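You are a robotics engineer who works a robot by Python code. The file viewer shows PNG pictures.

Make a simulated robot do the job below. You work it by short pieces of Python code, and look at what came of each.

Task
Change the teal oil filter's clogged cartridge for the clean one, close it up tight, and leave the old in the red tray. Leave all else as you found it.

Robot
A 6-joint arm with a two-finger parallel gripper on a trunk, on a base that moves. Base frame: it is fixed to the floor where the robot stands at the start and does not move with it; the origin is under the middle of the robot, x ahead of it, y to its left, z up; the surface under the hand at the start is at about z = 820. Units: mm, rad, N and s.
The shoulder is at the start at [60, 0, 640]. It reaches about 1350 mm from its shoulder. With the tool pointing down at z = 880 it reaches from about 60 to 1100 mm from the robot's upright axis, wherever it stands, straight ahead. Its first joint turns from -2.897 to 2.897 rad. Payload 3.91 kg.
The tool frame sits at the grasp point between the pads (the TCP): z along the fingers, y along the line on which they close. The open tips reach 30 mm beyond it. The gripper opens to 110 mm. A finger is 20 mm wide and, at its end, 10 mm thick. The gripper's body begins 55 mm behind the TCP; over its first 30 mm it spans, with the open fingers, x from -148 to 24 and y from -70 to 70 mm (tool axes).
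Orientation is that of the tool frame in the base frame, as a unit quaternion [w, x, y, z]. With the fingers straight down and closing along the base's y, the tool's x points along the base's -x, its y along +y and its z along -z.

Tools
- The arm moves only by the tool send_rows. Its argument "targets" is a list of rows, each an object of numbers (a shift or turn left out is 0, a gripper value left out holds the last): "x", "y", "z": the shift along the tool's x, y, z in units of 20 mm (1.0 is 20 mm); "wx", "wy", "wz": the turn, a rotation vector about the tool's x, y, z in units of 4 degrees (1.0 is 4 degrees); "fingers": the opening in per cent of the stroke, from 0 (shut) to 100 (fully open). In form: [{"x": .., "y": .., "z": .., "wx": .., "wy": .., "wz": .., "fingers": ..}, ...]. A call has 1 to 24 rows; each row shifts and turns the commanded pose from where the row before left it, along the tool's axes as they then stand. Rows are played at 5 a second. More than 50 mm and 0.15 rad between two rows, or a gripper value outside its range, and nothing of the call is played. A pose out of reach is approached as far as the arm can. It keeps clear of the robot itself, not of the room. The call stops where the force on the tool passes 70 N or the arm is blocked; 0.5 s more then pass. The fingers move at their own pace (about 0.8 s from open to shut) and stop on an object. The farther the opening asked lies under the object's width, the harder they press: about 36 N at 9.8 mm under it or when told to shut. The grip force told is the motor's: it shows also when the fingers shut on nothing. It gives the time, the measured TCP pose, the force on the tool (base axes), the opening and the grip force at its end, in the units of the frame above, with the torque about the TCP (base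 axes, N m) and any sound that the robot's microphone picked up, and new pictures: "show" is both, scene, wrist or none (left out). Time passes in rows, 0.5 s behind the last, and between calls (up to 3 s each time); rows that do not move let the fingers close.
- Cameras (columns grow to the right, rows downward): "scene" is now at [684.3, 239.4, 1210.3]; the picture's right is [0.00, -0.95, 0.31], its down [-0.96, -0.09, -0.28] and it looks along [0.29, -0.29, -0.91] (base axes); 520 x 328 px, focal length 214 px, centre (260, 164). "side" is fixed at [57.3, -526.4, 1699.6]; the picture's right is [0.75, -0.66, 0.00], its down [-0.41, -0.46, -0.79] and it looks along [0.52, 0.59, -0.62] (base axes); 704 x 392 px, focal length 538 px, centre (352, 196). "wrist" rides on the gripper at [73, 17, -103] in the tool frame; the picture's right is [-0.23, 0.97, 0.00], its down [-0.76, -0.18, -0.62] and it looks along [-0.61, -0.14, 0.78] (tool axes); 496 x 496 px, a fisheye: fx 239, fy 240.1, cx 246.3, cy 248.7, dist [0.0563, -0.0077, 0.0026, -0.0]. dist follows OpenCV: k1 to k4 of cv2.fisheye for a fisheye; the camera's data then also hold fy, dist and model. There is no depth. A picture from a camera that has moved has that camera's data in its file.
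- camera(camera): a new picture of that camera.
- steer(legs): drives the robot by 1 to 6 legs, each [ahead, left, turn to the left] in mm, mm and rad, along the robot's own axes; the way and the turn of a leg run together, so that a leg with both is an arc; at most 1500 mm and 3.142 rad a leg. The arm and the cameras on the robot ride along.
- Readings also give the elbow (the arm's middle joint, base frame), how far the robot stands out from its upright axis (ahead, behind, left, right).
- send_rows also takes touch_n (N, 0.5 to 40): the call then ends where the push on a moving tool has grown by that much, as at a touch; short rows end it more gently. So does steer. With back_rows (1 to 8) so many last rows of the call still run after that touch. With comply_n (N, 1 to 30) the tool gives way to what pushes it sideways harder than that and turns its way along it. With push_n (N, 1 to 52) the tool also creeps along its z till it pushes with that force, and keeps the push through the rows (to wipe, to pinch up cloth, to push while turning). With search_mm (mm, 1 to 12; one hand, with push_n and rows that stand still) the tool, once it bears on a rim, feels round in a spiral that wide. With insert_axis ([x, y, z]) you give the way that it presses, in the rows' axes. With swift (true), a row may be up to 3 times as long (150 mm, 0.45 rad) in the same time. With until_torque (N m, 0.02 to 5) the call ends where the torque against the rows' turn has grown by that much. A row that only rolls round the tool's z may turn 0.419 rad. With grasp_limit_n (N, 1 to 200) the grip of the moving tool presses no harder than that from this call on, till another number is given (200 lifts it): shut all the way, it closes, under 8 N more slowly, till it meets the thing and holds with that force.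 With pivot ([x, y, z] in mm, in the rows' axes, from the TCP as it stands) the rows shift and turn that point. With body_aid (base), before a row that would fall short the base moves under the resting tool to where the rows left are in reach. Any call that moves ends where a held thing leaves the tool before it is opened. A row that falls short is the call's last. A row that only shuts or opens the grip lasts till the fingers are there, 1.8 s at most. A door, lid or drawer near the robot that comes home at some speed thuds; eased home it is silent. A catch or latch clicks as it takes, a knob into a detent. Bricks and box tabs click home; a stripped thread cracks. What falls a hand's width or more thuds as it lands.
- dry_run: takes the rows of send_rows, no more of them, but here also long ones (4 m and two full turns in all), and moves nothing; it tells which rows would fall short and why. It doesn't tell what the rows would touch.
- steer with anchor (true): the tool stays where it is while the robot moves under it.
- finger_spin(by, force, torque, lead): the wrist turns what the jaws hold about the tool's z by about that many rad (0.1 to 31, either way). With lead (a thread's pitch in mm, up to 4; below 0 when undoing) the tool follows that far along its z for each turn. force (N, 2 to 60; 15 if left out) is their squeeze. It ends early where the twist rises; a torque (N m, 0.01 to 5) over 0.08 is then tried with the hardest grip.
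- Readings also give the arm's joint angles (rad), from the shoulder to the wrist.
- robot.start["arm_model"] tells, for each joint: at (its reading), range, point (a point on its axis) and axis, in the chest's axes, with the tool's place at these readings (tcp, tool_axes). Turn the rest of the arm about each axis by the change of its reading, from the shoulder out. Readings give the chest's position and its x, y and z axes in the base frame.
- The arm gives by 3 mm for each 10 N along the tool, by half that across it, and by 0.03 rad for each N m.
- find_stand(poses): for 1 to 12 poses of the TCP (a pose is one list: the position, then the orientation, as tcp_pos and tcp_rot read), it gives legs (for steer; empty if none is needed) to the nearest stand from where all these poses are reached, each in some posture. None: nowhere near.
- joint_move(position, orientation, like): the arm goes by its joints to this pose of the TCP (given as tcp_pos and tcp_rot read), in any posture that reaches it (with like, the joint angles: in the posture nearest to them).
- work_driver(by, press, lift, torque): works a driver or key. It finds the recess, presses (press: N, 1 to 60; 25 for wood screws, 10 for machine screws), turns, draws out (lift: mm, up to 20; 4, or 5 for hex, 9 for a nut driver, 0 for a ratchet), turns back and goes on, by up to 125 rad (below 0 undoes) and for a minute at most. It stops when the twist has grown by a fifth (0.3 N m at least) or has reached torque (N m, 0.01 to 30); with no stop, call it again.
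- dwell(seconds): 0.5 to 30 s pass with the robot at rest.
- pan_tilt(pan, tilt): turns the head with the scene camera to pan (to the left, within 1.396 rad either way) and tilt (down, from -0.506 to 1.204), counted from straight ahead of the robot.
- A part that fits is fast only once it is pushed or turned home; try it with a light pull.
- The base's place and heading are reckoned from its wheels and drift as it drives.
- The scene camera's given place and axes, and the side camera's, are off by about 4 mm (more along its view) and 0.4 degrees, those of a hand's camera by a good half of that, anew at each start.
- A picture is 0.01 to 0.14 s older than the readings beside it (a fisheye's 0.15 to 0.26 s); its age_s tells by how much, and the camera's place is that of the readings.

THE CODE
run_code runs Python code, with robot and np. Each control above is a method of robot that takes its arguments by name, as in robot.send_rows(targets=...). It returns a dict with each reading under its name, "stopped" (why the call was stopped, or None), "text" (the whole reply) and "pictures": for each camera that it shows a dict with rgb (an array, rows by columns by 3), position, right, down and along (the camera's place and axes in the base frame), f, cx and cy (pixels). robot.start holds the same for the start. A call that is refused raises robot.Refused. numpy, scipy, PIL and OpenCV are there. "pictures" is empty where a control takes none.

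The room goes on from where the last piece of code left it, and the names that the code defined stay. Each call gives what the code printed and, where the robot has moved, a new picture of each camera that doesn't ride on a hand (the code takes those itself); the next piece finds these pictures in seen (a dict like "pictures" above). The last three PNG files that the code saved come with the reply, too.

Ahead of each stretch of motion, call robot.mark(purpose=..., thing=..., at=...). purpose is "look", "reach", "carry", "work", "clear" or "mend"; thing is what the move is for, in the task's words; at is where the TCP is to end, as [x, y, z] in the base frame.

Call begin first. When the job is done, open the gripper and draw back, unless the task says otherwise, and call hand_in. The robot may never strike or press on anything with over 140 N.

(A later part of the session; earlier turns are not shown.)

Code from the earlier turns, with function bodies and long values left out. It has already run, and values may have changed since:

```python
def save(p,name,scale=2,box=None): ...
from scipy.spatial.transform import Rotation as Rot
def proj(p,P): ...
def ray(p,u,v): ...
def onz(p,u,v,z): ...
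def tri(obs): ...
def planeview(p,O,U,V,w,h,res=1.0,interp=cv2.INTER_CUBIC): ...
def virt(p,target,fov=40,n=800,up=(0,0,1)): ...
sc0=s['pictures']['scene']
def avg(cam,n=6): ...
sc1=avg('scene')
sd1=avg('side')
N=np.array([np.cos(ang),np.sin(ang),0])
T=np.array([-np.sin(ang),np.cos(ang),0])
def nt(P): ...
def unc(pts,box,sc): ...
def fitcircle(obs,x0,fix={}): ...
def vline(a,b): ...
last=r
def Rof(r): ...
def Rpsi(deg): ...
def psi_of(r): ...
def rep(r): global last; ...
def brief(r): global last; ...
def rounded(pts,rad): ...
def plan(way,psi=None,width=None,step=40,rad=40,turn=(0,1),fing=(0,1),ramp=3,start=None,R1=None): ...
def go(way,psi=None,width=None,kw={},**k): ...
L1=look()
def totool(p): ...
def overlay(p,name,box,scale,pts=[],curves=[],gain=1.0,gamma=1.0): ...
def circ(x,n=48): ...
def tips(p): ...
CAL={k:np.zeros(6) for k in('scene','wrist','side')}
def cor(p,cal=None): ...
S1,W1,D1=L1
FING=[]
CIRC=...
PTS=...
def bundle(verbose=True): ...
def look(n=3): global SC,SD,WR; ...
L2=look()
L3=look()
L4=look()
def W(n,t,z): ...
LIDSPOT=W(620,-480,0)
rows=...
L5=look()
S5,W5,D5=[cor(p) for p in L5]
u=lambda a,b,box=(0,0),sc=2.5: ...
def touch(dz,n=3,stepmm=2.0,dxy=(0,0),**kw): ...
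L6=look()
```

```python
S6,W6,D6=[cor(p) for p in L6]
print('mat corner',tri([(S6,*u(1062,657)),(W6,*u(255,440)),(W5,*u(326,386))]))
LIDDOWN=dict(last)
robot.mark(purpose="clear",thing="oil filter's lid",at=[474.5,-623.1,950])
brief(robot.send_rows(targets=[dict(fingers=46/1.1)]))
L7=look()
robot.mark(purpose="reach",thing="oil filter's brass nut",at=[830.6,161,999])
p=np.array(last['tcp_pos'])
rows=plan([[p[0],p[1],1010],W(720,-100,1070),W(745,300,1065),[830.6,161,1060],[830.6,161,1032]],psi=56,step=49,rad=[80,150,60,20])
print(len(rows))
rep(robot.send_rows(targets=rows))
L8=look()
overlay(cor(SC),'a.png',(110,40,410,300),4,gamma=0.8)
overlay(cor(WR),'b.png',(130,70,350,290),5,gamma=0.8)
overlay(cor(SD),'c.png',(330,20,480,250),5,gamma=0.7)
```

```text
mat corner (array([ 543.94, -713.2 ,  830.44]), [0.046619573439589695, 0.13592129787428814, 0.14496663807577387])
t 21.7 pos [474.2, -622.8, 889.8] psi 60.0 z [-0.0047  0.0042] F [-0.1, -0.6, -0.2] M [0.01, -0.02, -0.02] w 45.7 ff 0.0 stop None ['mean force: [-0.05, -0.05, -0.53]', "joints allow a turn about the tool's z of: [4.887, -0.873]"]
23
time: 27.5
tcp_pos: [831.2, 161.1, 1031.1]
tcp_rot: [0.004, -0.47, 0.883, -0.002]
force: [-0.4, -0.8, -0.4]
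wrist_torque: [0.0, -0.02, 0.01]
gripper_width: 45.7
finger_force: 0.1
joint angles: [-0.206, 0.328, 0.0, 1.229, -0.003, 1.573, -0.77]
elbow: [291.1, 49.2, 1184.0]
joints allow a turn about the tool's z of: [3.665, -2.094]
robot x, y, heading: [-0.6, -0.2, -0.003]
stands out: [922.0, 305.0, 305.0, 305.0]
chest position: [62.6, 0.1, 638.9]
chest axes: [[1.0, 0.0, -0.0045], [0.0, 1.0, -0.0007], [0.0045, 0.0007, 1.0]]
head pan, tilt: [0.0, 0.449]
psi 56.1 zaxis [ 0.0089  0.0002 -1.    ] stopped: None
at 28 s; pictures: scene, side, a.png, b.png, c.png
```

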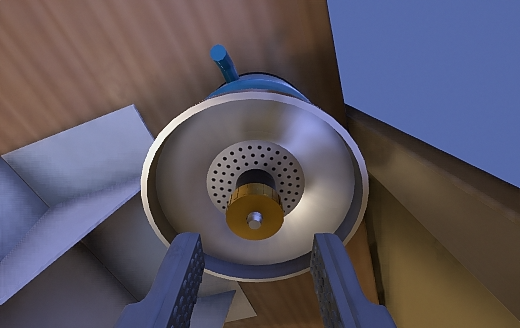

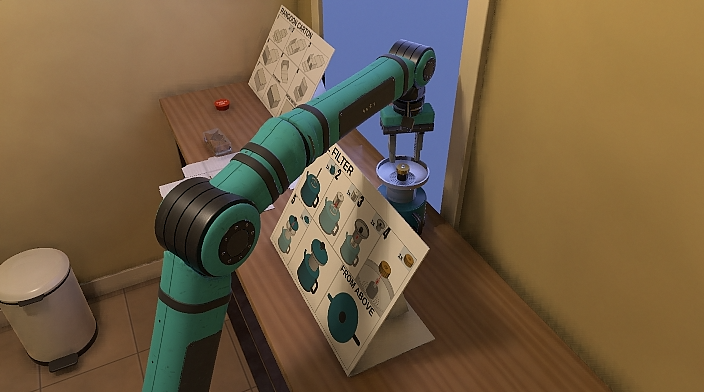

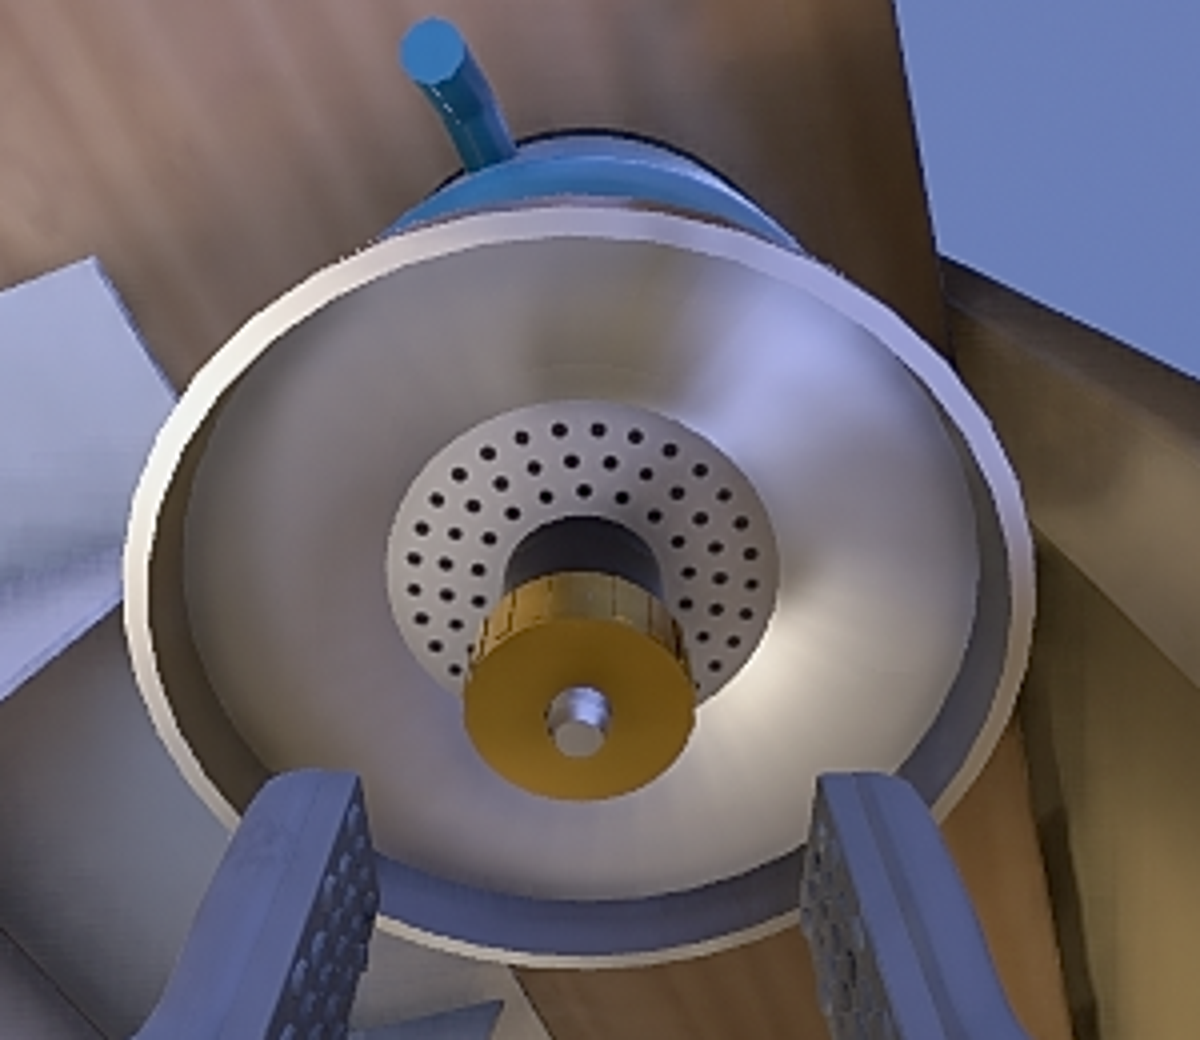

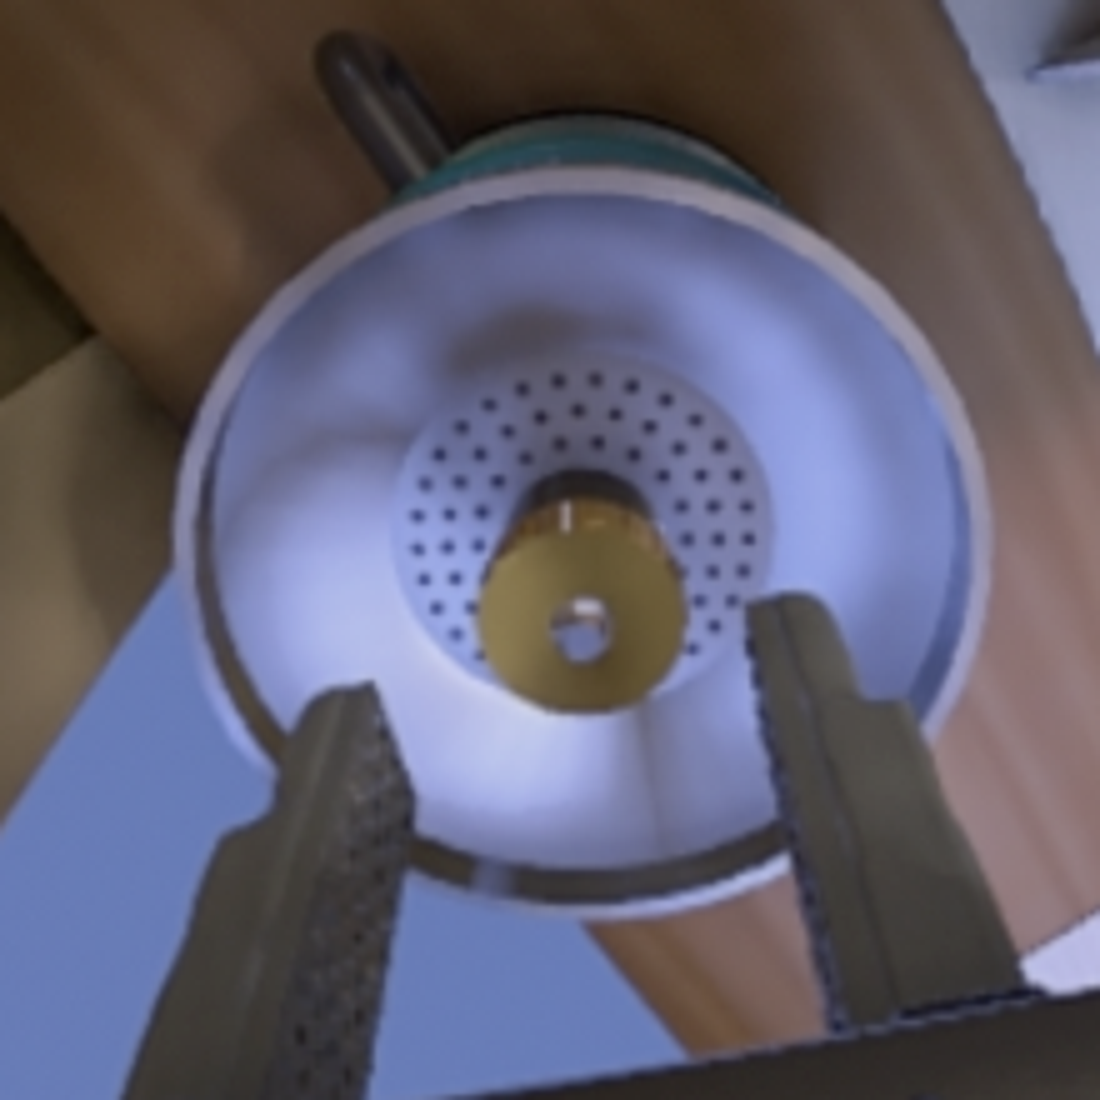

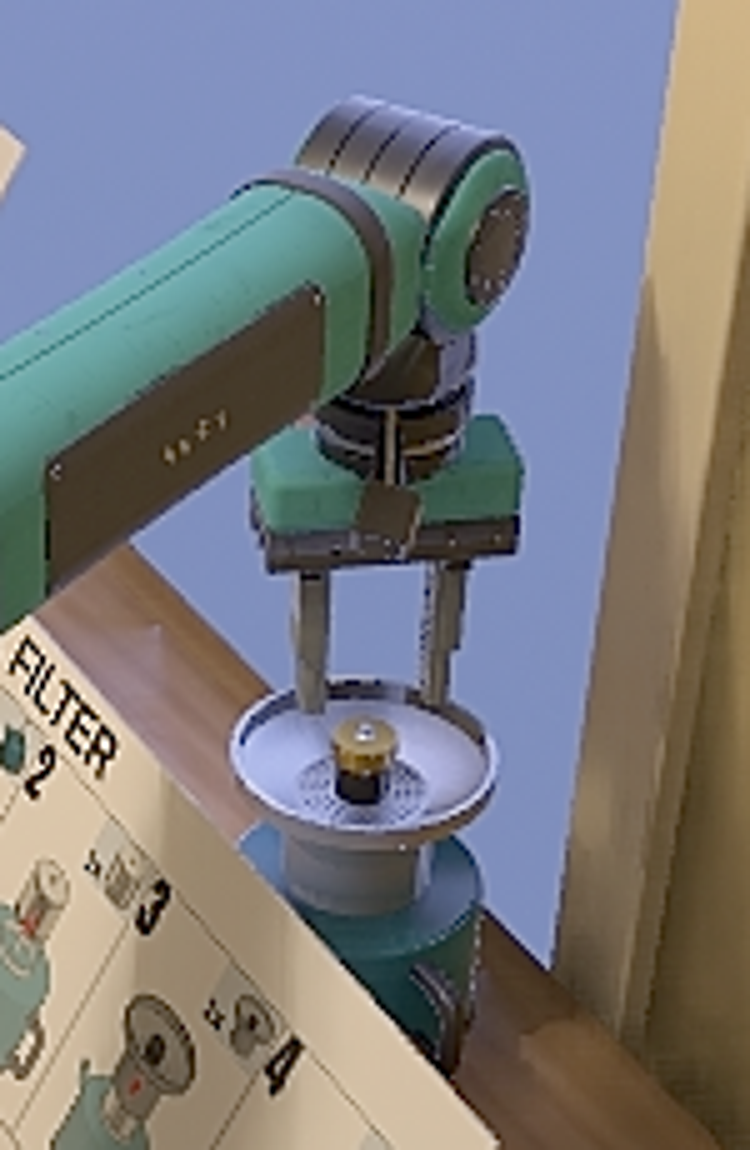

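```python
for L in(L1,L2,L3,L4,L5,L6,L7,L8): print(totool(L[0])['position'],totool(L[1])['position'],np.array2string(totool(L[0])['along'],precision=4))
S8,W8,D8=L8
us=lambda pts: unc(pts,(110,40),4); uw=lambda pts: unc(pts,(130,70),5)
for (sx,sy),uv in zip([(-1,1),(1,1),(-1,-1),(1,-1)],us([(359,772),(381,897),(818,773),(799,900)])): FING.append((S8,sx,sy,uv))
for (sx,sy),uv in zip([(1,-1),(-1,-1),(1,1)],uw([(373,682),(415,795),(744,603)])): FING.append((W8,sx,sy,uv))
from scipy.ndimage import map_coordinates,gaussian_filter1d
def edgepts(q,c,angs,half=2.5):
    out=[];img=q['rgb'].astype(float)
    for a in np.radians(angs):
        P=np.array([c[0]+c[3]*np.cos(a),c[1]+c[3]*np.sin(a),c[2]]);tn=np.array([-np.sin(a),np.cos(a),0])
        uv=proj(q,P)[0];tv=proj(q,P+0.1*tn)[0]-uv;tv/=np.linalg.norm(tv);nv=np.array([-tv[1],tv[0]])
        ss=np.arange(-half-2,half+2.01,0.1)
        prof=np.mean([[map_coordinates(img[...,k],[uv[1]+ss*nv[1]+o*tv[1],uv[0]+ss*nv[0]+o*tv[0]],order=1) for k in range(3)] for o in(-1,0,1)],0)
        g=np.linalg.norm(gaussian_filter1d(prof,6,axis=1,order=1),axis=0);m=np.abs(ss)<=half
        i=np.argmax(g*m)
        if abs(ss[i])<half-0.15: out.append(tuple(uv+ss[i]*nv))
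    return out
nS=us([(464,710),(490,765),(580,800),(665,768),(696,708),(660,642),(580,617),(500,642)])
nW=uw([(478,620),(505,685),(582,714),(660,682),(687,615),(655,555),(582,528),(510,556)])
rS=us([(124,580),(150,720),(225,850),(400,935),(580,968),(770,935),(945,835),(1015,700),(1035,570),(990,410),(880,300),(760,237),(580,206),(400,235),(280,300),(170,412)])
rW=uw([(174,540),(200,680),(260,790),(420,888),(600,920),(770,882),(945,730),(992,540),(950,385),(850,258),(720,187),(580,166),(420,197),(290,280),(205,400)])
fS=us([(387,570),(410,490),(480,425),(585,399),(690,428),(757,492),(779,575),(755,655),(410,650)])
cS,cW=cor(S8),cor(W8)
nut,e=fitcircle([(cS,nS),(cW,nW)],[831,161,981,14]);print('nut',nut,e)
rim,e=fitcircle([(cS,rS),(cW,rW)],[831,161,975,60]);print('rim',rim,e)
print('rod',tri([(cS,*us([(578,735)])[0]),(cW,*uw([(582,641)])[0])]))
print('nut bottom',fitcircle([(cS,us([(582,571),(530,582),(635,583)])),(cW,uw([(582,497),(540,505),(630,505)]))],nut,{0:nut[0],1:nut[1],3:nut[3]}))
print('floor',fitcircle([(cS,fS)],[831,161,950,30],{0:rim[0],1:rim[1]}))
print('hub',fitcircle([(cS,us([(584,515),(535,528),(507,565),(635,528),(661,565)]))],[831,161,950,12],{0:rim[0],1:rim[1]}))
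print('rod r',fitcircle([(cS,us([(547,712),(580,686),(613,712)]))],nut,{0:nut[0],1:nut[1],2:nut[2]}))
CIRC['nut']=(list(nut),[(S8,edgepts(cS,nut,np.arange(150,330,15),1.5),0.3),(W8,edgepts(cW,nut,np.arange(-30,150,15),1.5),0.3)])
CIRC['rim']=(list(rim),[(S8,rS,0.5),(W8,rW,0.5),(L5[2],unc([(160,305),(220,195),(400,150),(620,205),(698,325),(620,435),(440,467),(250,418)],(360,140),10),0.7)])
PTS['plate'][1].append((S8,us([(94,257)])[0],0.5));PTS['spout'][1].append((S8,us([(433,48)])[0],0.5))
PTS['rod']=([831,161,985],[(S8,us([(578,735)])[0],0.3),(W8,uw([(582,641)])[0],0.3)])
PTS['matc']=([544,-713,830],[(L6[0],u(1062,657),0.7),(L6[1],u(255,440),0.7),(L5[1],u(326,386),0.7)])
cal,C,P=bundle()
```

```text
[-68.09   0.24 -36.  ] [  72.61   17.31 -102.54] [0.434  0.0019 0.9009]
[-68.44   0.43 -36.71] [  71.99   17.93 -102.39] [ 0.4336 -0.0032  0.9011]
[-68.42   0.24 -36.6 ] [  71.69   16.76 -103.1 ] [ 0.4354 -0.0001  0.9002]
[-67.29  -0.15 -37.2 ] [  71.59   16.62 -103.12] [ 0.4342 -0.002   0.9008]
[-67.78   0.65 -36.86] [  72.79   17.79 -102.28] [0.435  0.0001 0.9004]
[-67.78  -0.81 -36.5 ] [  72.87   16.48 -102.83] [ 0.4355 -0.0011  0.9002]
[-67.76  -0.86 -36.72] [  73.03   16.36 -102.79] [ 0.4336 -0.0006  0.9012]
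[-67.95  -0.82 -36.84] [  72.52   16.98 -102.5 ] [ 0.436 -0.     0.9  ]
nut [830.11 160.47 980.79  14.6 ] 0.43774045659423955
rim [830.32 160.48 972.5   61.05] 3.024844689843782
rod (array([830.19, 160.69, 985.23]), [0.30683304019400126, 0.3068330401939993])
nut bottom (array([830.11, 160.47, 969.31,  14.6 ]), np.float64(0.4310913886262959))
floor (array([830.32, 160.48, 949.65,  31.5 ]), np.float64(0.4262210611743882))
hub (array([830.32, 160.48, 949.35,  12.92]), np.float64(0.26457475565843147))
rod r (array([830.11, 160.47, 980.79,   4.26]), np.float64(0.22259376295096356))
{'scene': array([ 1.15, -3.38, -1.12,  4.67, -3.01, -1.34]), 'wrist': array([ 1.95, -0.12,  0.21,  1.59, -3.27, -6.41]), 'side': array([ 0.95, -2.26,  5.15,  0.45,  3.9 , -0.65])} 9.046344214547375 30.161982155435968
{'lid': array([830.51, 160.98, 975.52,  63.23]), 'knob': array([ 830.36,  161.48, 1010.38,   14.44]), 'foot': array([831.48, 161.16, 823.62,  63.52]), 'nut': array([830.02, 160.76, 980.02,  14.84]), 'rim': array([830.28, 160.8 , 971.5 ,  61.23])}
{'plate': array([732.66, 264.15, 821.07]), 'spout': array([852.44, 241.48, 896.11]), 'TL': array([ 691.91,  275.47, 1081.1 ]), 'BL': array([544.45, 312.53, 824.59]), 'BR': array([437.92, -92.07, 828.58]), 'TR': array([ 583.11, -128.73, 1085.43]), 'rod': array([830.2 , 161.17, 984.57]), 'matc': array([ 544.22, -713.18,  829.69])}
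prior rms 0.69 max 1.60
fing rms 2.01 max 4.43
lid rms 0.90 max 1.78
knob rms 1.20 max 2.40
foot rms 0.25 max 0.49
nut rms 0.81 max 2.20
rim rms 2.09 max 9.04
plate rms 0.58 max 0.95
spout rms 0.12 max 0.18
TL rms 0.11 max 0.22
BL rms 0.15 max 0.22
BR rms 0.44 max 0.66
TR rms 0.39 max 0.70
rod rms 0.38 max 0.62
matc rms 0.16 max 0.28
at 28 s; pictures: none, as the robot has not moved
```

```python
Ls=[L1,L2,L3,L4,L5,L6,L7,L8]
def Mof(p): return Rot.from_matrix(np.c_[p['right'],p['down'],p['along']])
for L in Ls:
    print(Mof(L[1]).inv().apply(L[0]['position']-L[1]['position']),np.array2string((Mof(L[1]).inv()*Mof(L[0])).as_rotvec(),precision=4))
for i in range(3):
    p=robot.camera(camera='wrist')['pictures']['wrist'];print(p['position'],np.array2string(p['along'],precision=4))
for i in range(3):
    p=robot.camera(camera='scene')['pictures']['scene'];print(p['position'],np.array2string(p['along'],precision=4))
```

```text
[ 14.69  68.79 139.89] [ 0.0361 -1.5505  2.4676]
[ 15.41  69.06 139.04] [ 0.0396 -1.5486  2.4676]
[ 15.87  68.55 139.2 ] [ 0.0345 -1.5489  2.4685]
[ 15.1   67.59 138.27] [ 0.0363 -1.5512  2.4676]
[ 15.25  69.48 138.84] [ 0.0358 -1.5496  2.4666]
[ 15.13  69.2  139.51] [ 0.0352 -1.5484  2.4677]
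[ 15.17  69.18 139.54] [ 0.0352 -1.5484  2.4676]
[ 14.86  69.38 139.02] [ 0.0355 -1.551   2.4668]
[ 775.7  110.4 1133.1] [ 0.4636  0.4229 -0.7786]
[ 775.7  110.4 1133.1] [ 0.4636  0.4229 -0.7786]
[ 775.7  110.4 1133.1] [ 0.4636  0.4229 -0.7786]
[ 869.5  217.  1068.3] [-0.2354 -0.3615 -0.9022]
[ 869.5  217.  1068.3] [-0.2354 -0.3615 -0.9022]
[ 869.5  217.  1068.3] [-0.2354 -0.3615 -0.9022]
at 28 s; pictures: none, as the robot has not moved
```

```python
NOM={}
for i,c in enumerate(('scene','wrist')):
    NOM[c]=(np.mean([totool(L[i])['position'] for L in Ls],0),Rot.concatenate([L[i]['R'].inv()*Mof(L[i]) for L in Ls]).mean())
def fuse(L):
    Rs=[L[0]['R']]+[Mof(p)*NOM[p['cam']][1].inv() for p in L[:2]];R=Rot.concatenate(Rs).mean()
    t=np.mean([L[0]['tcp']]+[p['position']-R.apply(NOM[p['cam']][0]) for p in L[:2]],0)
    for p in L:
        p['tcp']=t;p['R']=R
        if p['cam']!='side':
            p['position']=t+R.apply(NOM[p['cam']][0]);p['right'],p['down'],p['along']=(R*NOM[p['cam']][1]).as_matrix().T
    return L
for L in Ls: fuse(L)
_look=look
def look(n=3): return fuse(_look(n))
cS,cW=cor(S8,cal),cor(W8,cal)
CIRC['rim']=(list(C['rim']),[(S8,edgepts(cS,C['rim'],[130,140,150,160,170,225,235,245,300,310,320,330,340,350]),0.5),(W8,edgepts(cW,C['rim'],[50,60,70,120,130,140,150,160,170,290,300,310,320]),0.5),CIRC['rim'][1][2]])
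cal,C,P=bundle();CAL.update(cal)
def tips(p): return p['tcp']+p['R'].apply([[x,y*p['w']/2,z] for x in(-9,9) for y in(-1,1) for z in (30,20,10,0)])
overlay(cor(S8),'a.png',(110,40,410,300),4,tips(S8),[circ(C['nut']),circ(C['rim'])],gamma=0.8)
overlay(cor(W8),'b.png',(130,70,350,290),5,tips(S8),[circ(C['nut']),circ(C['rim'])],gamma=0.8)
print(S8['tcp'],L3[0]['tcp'],L3[0]['tcp']+L3[0]['R'].apply([0,0,20]))
```

```text
{'scene': array([ 1.02, -2.81, -0.74,  8.29, -2.1 , -3.26]), 'wrist': array([ 2.21, -0.32,  0.43,  1.08, -2.66, -5.42]), 'side': array([ 1.21, -2.11,  5.52,  0.23,  3.58, -1.8 ])} 8.98088276920309 30.08090570455299
{'lid': array([830.68, 160.88, 975.87,  63.04]), 'knob': array([ 830.46,  161.26, 1010.8 ,   14.38]), 'foot': array([831.78, 161.3 , 826.11,  63.48]), 'nut': array([829.94, 161.17, 980.03,  14.77]), 'rim': array([830.09, 161.19, 970.76,  61.15])}
{'plate': array([733.13, 264.  , 822.05]), 'spout': array([852.26, 241.42, 897.87]), 'TL': array([ 691.76,  275.25, 1080.59]), 'BL': array([544.98, 313.3 , 822.91]), 'BR': array([438.29, -92.39, 827.94]), 'TR': array([ 583.45, -128.76, 1084.98]), 'rod': array([830.08, 161.5 , 984.61]), 'matc': array([ 543.84, -712.49,  829.74])}
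prior rms 0.70 max 1.38
fing rms 1.02 max 3.01
lid rms 0.96 max 1.88
knob rms 1.21 max 2.49
foot rms 0.23 max 0.38
nut rms 0.74 max 1.96
rim rms 0.84 max 2.18
plate rms 0.62 max 1.21
spout rms 0.29 max 0.54
TL rms 0.18 max 0.35
BL rms 0.11 max 0.17
BR rms 0.70 max 1.16
TR rms 0.56 max 1.02
rod rms 0.30 max 0.50
matc rms 0.38 max 0.77
[ 831.37  160.9  1031.09] [ 829.87  161.35 1025.41] [ 829.75  161.34 1005.41]
at 28 s; pictures: a.png, b.png
```

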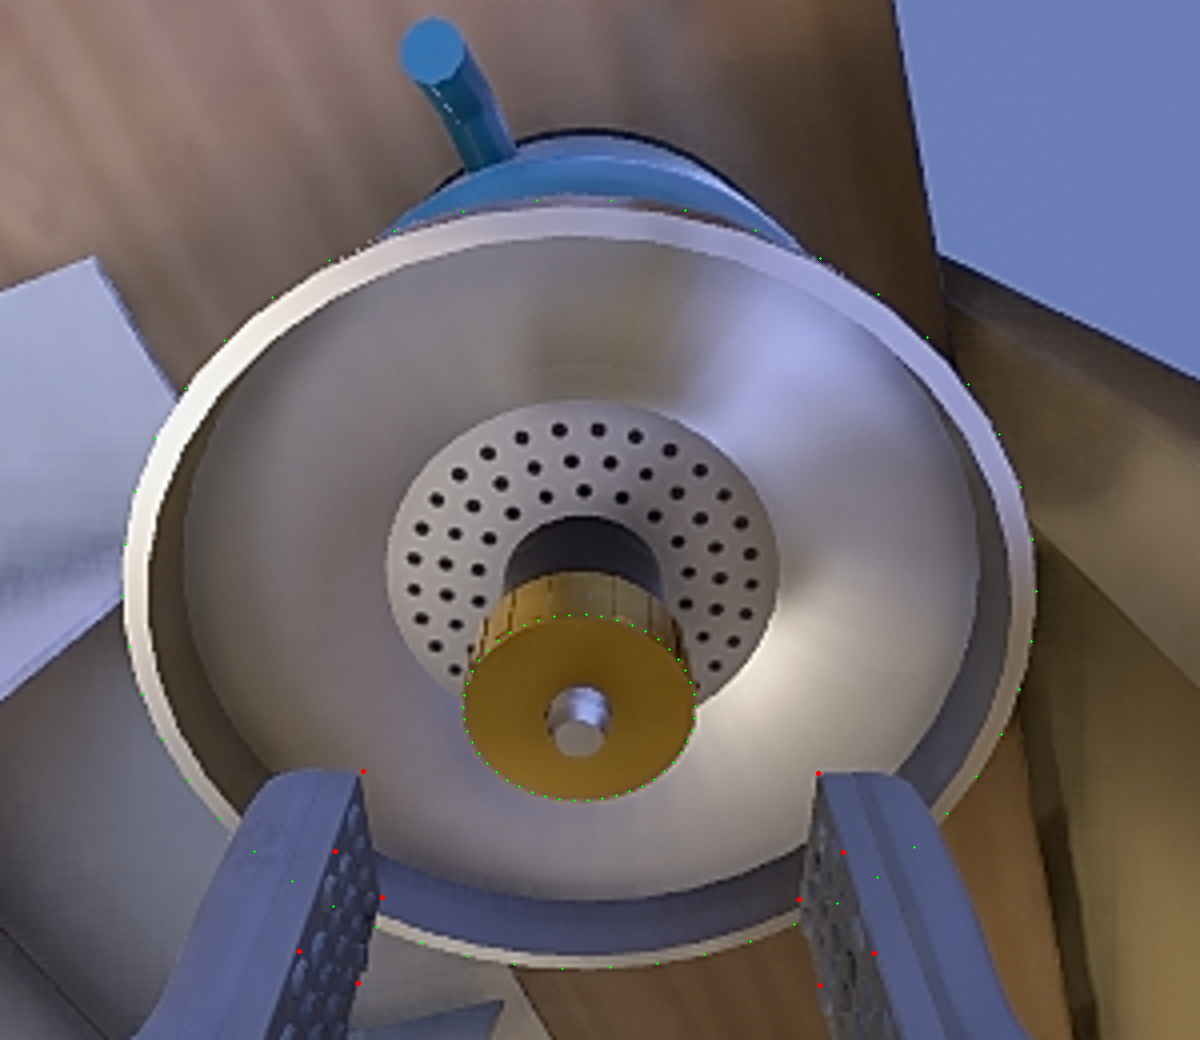

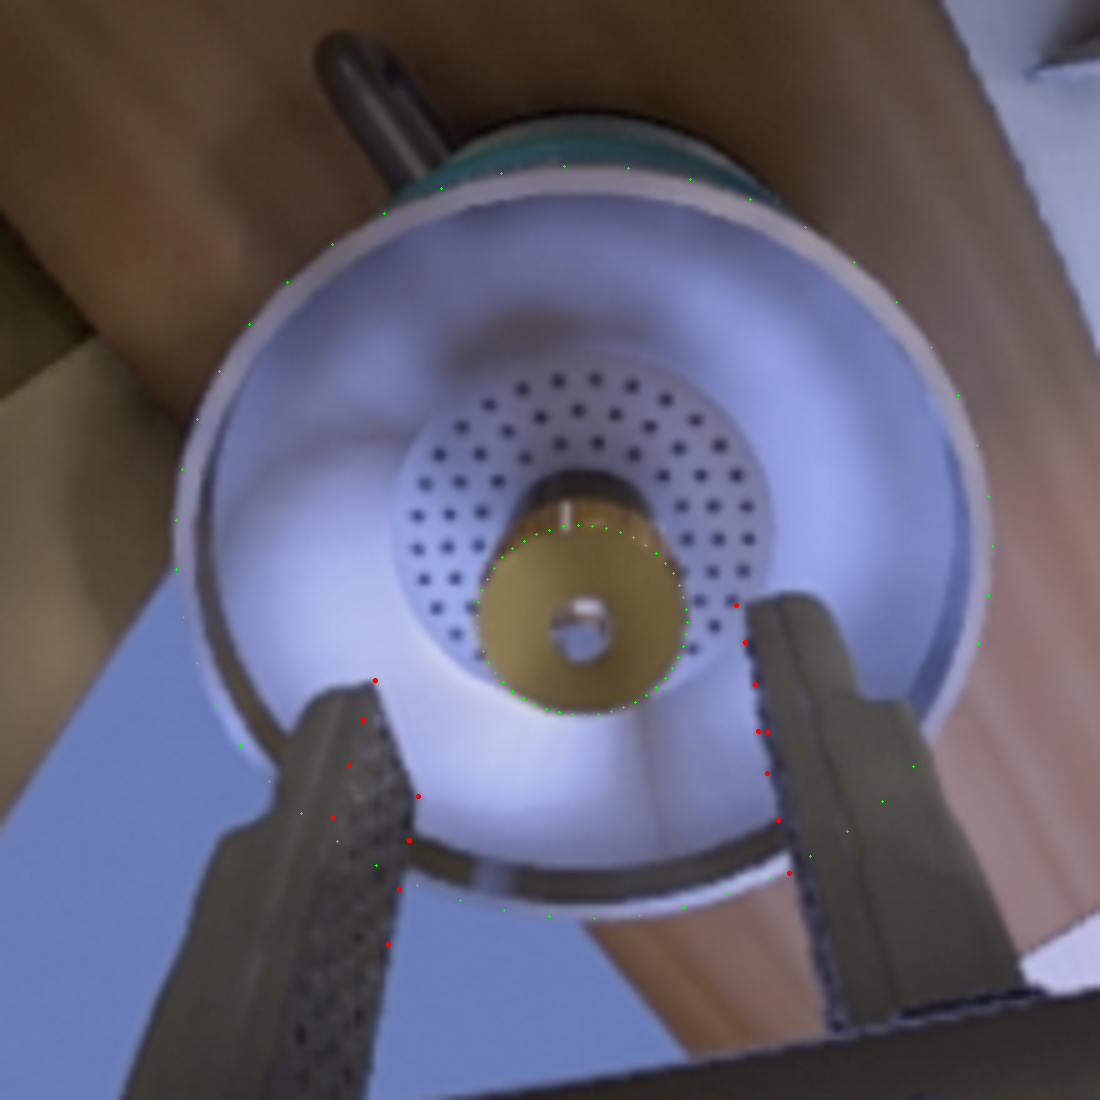

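```python
AX=np.array([830.0,161.2])
print('axis',nt(AX))
print('edge',nt(onz(cor(S1),*u(975,2),821)),nt(onz(cor(S1),*u(868,272),821)),nt(onz(cor(W1),*u(339,250,sc=2),821)))
print('frame',nt(vline((cor(S1),*u(1265,818)),(cor(W1),*u(2,552,sc=2)))),nt(vline((cor(sc0),812/2.5,5/2.5),(cor(sd1),934/2,5/2))),nt(vline((cor(sc0),988/2.5,5/2.5),(cor(sd1),975/2,5/2))))
def halfR(psi,f=0.5):
    R0=Rof(last);Rt=Rot.from_rotvec([0,0,np.radians(psi-psi_of(last))])*R0
    return Rt*Rot.from_rotvec(f*(Rt.inv()*Rpsi(psi)).as_rotvec())
robot.mark(purpose="reach",thing="oil filter's brass nut",at=[830.0,161.2,999.5])
go([[830.0,161.2,999.5]],R1=halfR(46),width=39,step=12,ramp=2,start=S8['tcp'])
L9=look()
def fitnut(L,z0=None,c0=None,r=14.77,show=True):
    a,b=totool(cor(L[0])),totool(cor(L[1]))
    c=np.r_[L[0]['R'].inv().apply(np.r_[AX,z0]-L[0]['tcp']),r] if c0 is None else np.array(c0,float)
    for h in(4,2.5,1.5):
        c,e=fitcircle([(a,edgepts(a,c,np.arange(-50,51,10),h)),(b,edgepts(b,c,np.arange(135,226,10),h)),(a,edgepts(a,c,np.arange(150,211,15),min(h,1.5)))],c,{3:r})
    Wd=L[0]['tcp']+L[0]['R'].apply(c[:3])
    print('nut top in tool',c,'err %.2f'%e,'base',Wd,'tcp',L[0]['tcp'])
    if show:
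        overlay(a,'a.png',(130,20,390,328),3.5,[],[circ(c)],gamma=0.7)
        overlay(b,'b.png',(150,70,340,290),4.5,[],[circ(c)],gamma=0.7)
    return c,Wd
c,Wd=fitnut(L9,980)
```

```text
axis [760.64 369.2 ]
edge [864.75 527.56] [864.46 408.09] [866.48 344.86]
frame [875.09 352.86] [870.55 353.29] [867.7  290.75]
t 28.9 pos [830.5, 160.0, 998.7] psi 45.9 z [ 0.0016 -0.0037] F [0.0, 0.1, 0.5] M [-0.05, -0.03, 0.02] w 38.6 ff 0.0 stop None ["joints allow a turn about the tool's z of: [3.491, -2.269]"]
nut top in tool [-0.44  0.81 19.13 14.77] err 0.54 base [830.01 160.99 979.63] tcp [830.26 160.2  998.76]
at 29 s; pictures: scene, side, a.png, b.png
```

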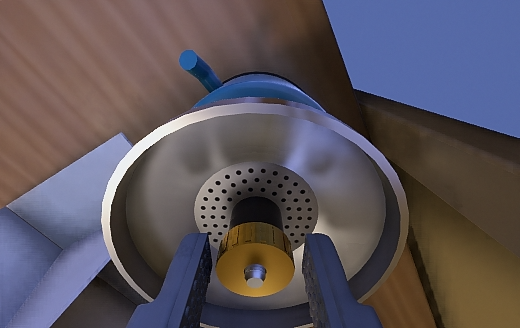

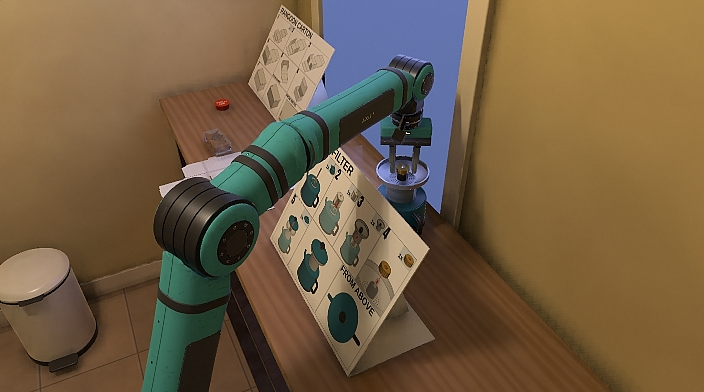

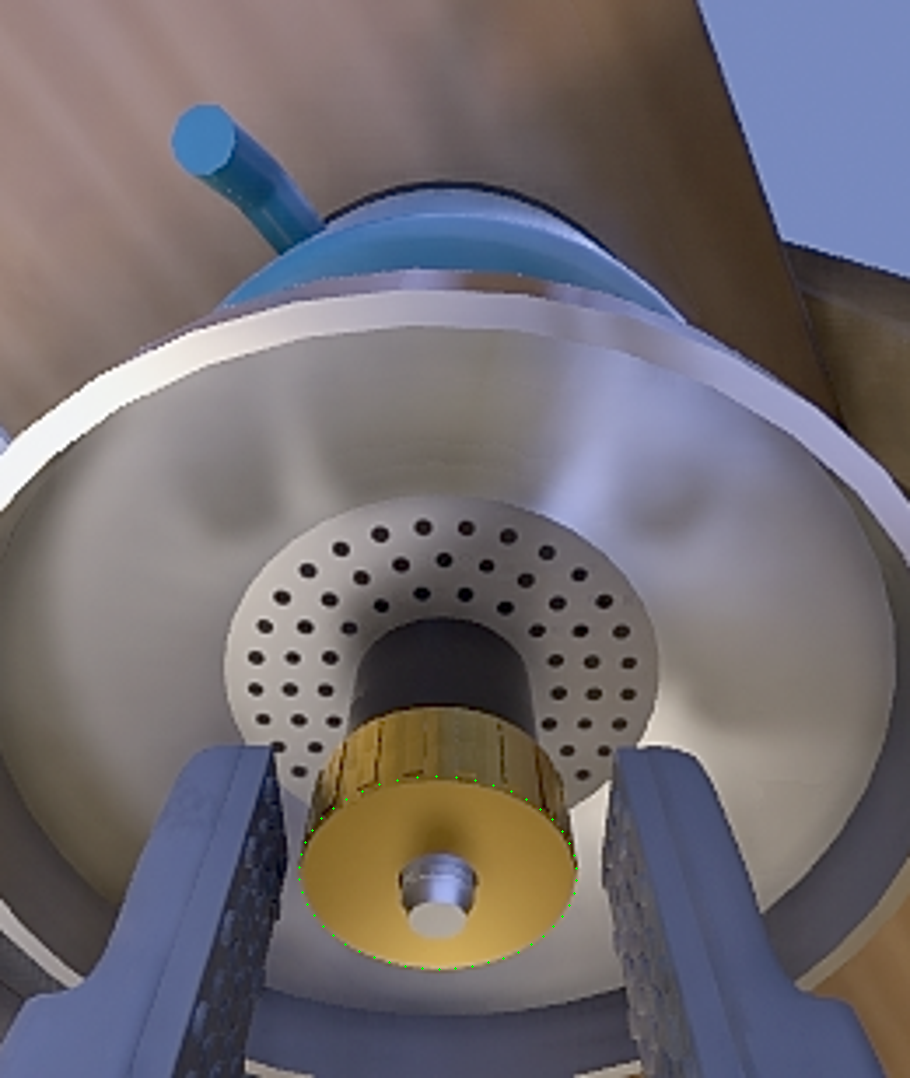

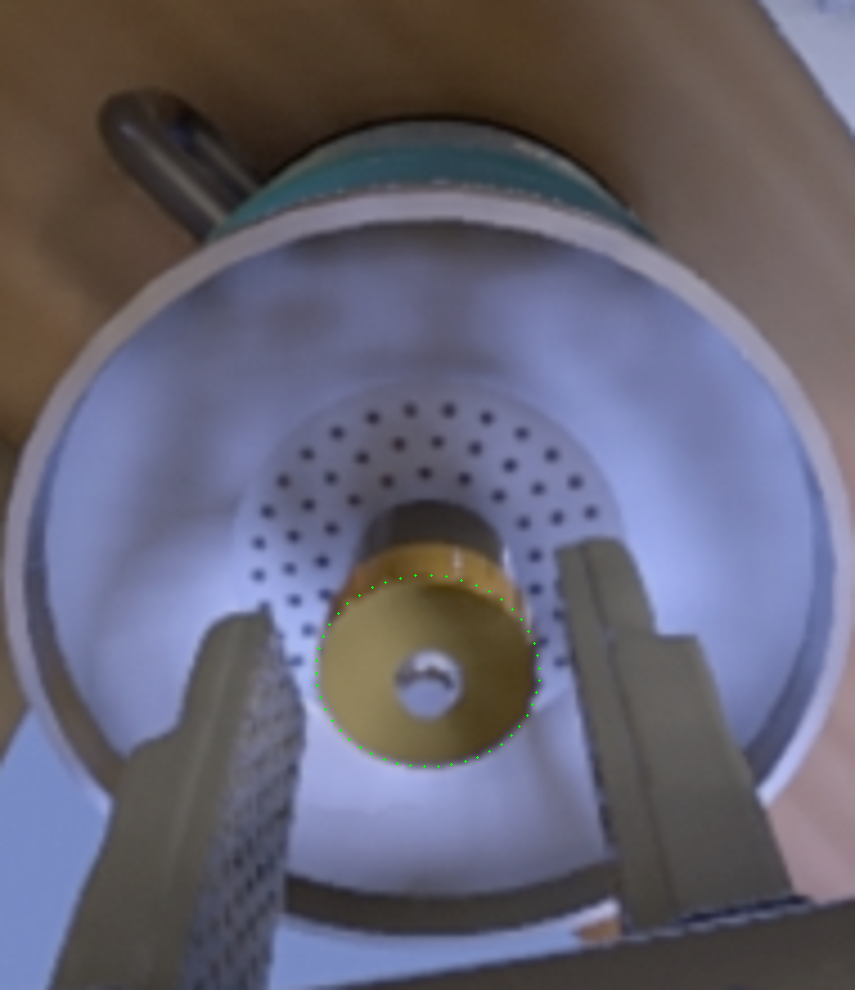

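```python
robot.mark(purpose="work",thing="oil filter's brass nut",at=[830.0,161.1,999.5])
brief(robot.send_rows(targets=[dict(x=-0.44/20,y=0.81/20,z=-0.4/20),dict(fingers=0)],grasp_limit_n=30))
brief(robot.send_rows(targets=[dict(wz=-1),dict(wz=-1.5),dict(wz=-2),dict(wz=-2.5),dict(wz=-3)]))
L10=look()
c,Wd=fitnut(L10,980)
SP=P['spout']
overlay(cor(SC),'c.png',(0,0,520,328),2.5,[SP,P['plate']],[circ(C['foot']),circ(C['rim'])],gamma=0.7)
```

```text
t 30.0 pos [829.2, 161.3, 1000.8] psi 45.8 z [ 0.0031 -0.0074] F [2.6, -1.7, -0.2] M [0.01, 0.03, 0.01] w 29.0 ff 28.5 stop None ["joints allow a turn about the tool's z of: [3.491, -2.269]"]
t 31.8 pos [829.6, 161.1, 1001.0] psi 85.9 z [ 0.0041 -0.0044] F [3.5, -1.8, 1.4] M [0.01, -0.02, 0.0] w 28.8 ff 28.1 stop None ["joints allow a turn about the tool's z of: [4.189, -1.571]"]
nut top in tool [-0.83  0.05 19.93 14.77] err 0.39 base [830.   161.55 980.29] tcp [ 829.92  160.82 1000.22]
at 32 s; pictures: scene, side, a.png, b.png, c.png
```

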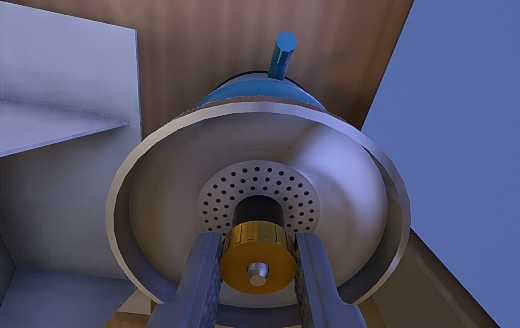

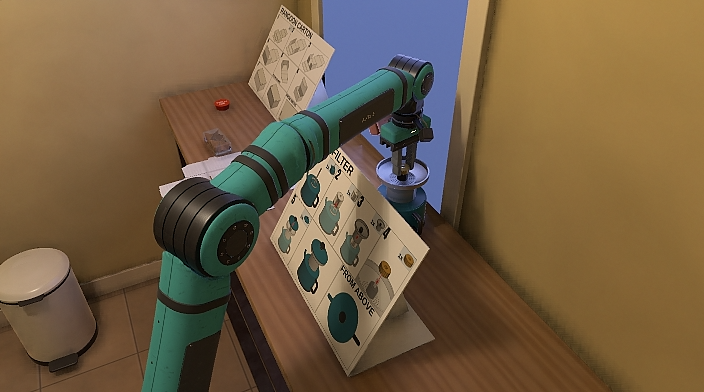

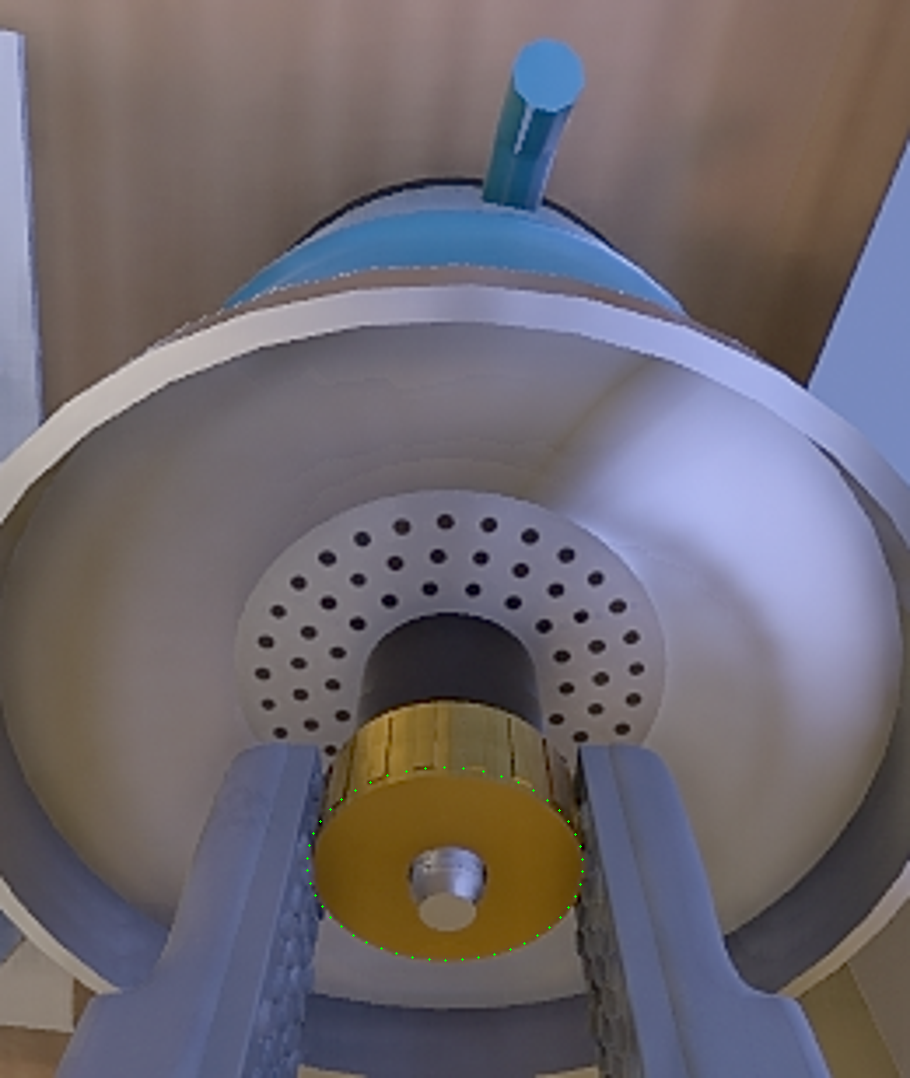

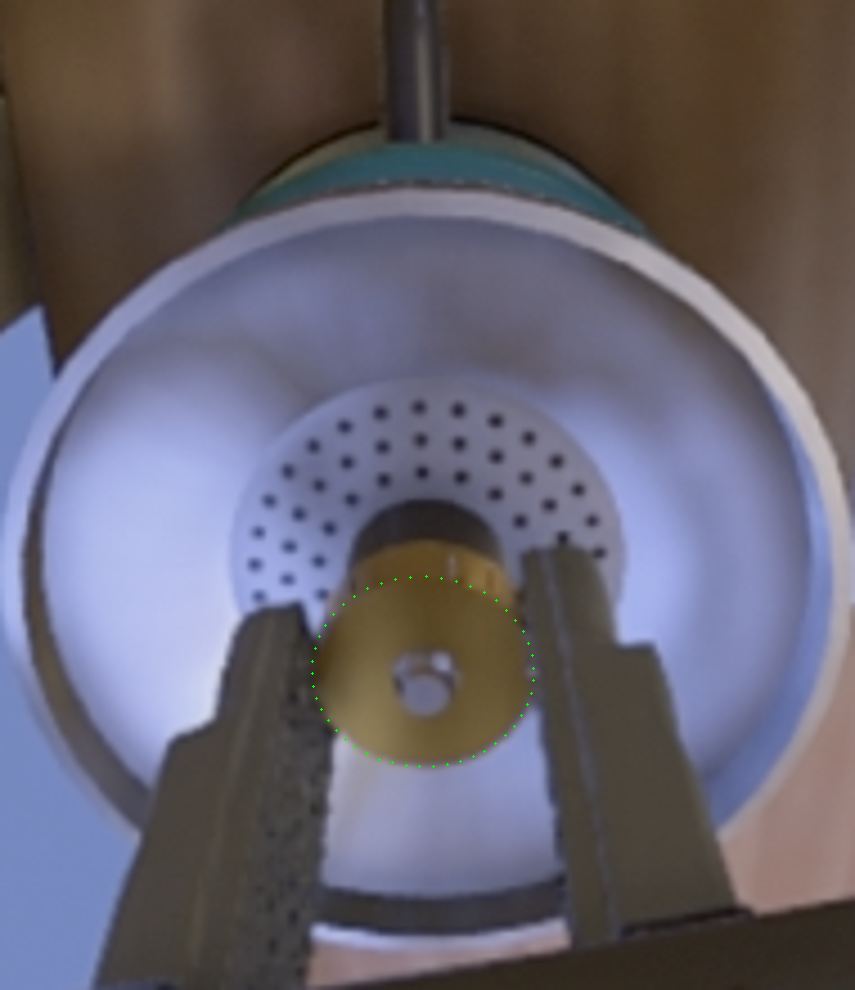

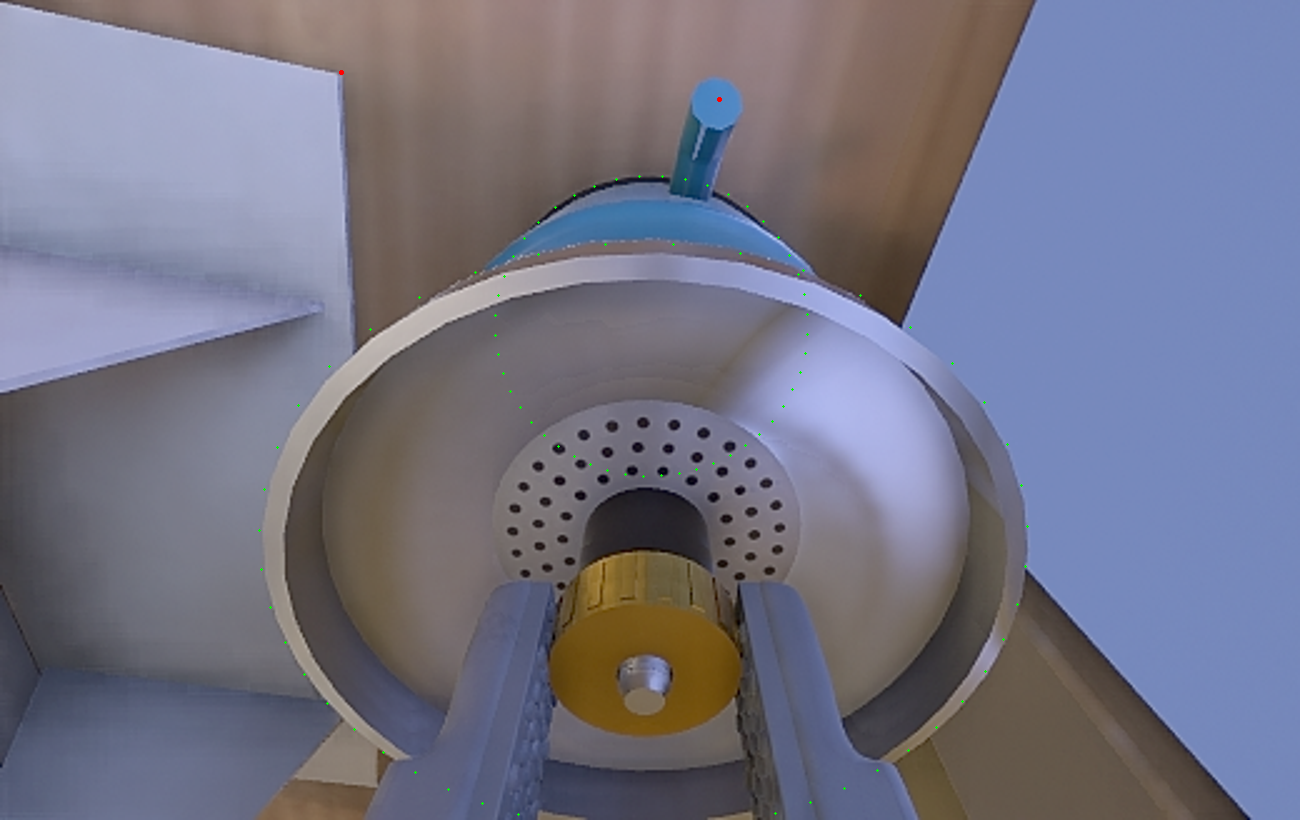

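```python
def turnrows(deg,shift=(0,0,0),R=None,maxd=23.9):
    R=Rof(last) if R is None else R
    n=int(np.ceil(abs(deg)/maxd-1e-6));rows=[]
    for i in range(n):
        rows.append(dict(wz=-deg/n/4))
        if np.any(shift):
            d=R.inv().apply(np.array(shift)/n)/20;rows[-1].update(x=float(d[0]),y=float(d[1]),z=float(d[2]))
        R=R*Rot.from_rotvec([0,0,-np.radians(deg/n)])
    return rows,R
try:
    r=robot.send_rows(targets=turnrows(55,(0.5,-0.25,0.3))[0])
except robot.Refused as e:
    print('refused',e)
    d=Rof(last).inv().apply([0.5,-0.25,0.3])/20
    r=robot.send_rows(targets=[dict(x=d[0],y=d[1],z=d[2],wz=-2)]+turnrows(47)[0])
rep(r)
L11=look()
c,Wd=fitnut(L11,980.5)
overlay(cor(SD),'c.png',(330,20,480,250),5,gamma=0.7)
```

```text
time: 33.0
tcp_pos: [830.5, 160.7, 999.8]
tcp_rot: [0.001, 0.942, -0.336, 0.002]
force: [-0.7, -1.0, 0.2]
wrist_torque: [0.13, -0.18, -0.04]
gripper_width: 28.8
finger_force: 28.2
joint angles: [-0.208, 0.325, 0.0, 1.29, -0.005, 1.52, -2.248]
elbow: [289.7, 47.8, 1186.7]
joints allow a turn about the tool's z of: [5.236, -0.698]
robot x, y, heading: [-0.6, -0.2, -0.003]
stands out: [900.0, 305.0, 305.0, 305.0]
chest position: [62.6, -0.0, 638.9]
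chest axes: [[1.0, 0.0001, -0.0046], [-0.0001, 1.0, -0.0006], [0.0046, 0.0006, 1.0]]
head pan, tilt: [0.0, 0.449]
psi 140.7 zaxis [ 0.0031 -0.0032 -1.    ] stopped: None
nut top in tool [-0.65 -0.48 19.83 14.77] err 0.47 base [830.79 161.17 980.26] tcp [ 830.93  160.46 1000.1 ]
at 33 s; pictures: scene, side, a.png, b.png, c.png
```

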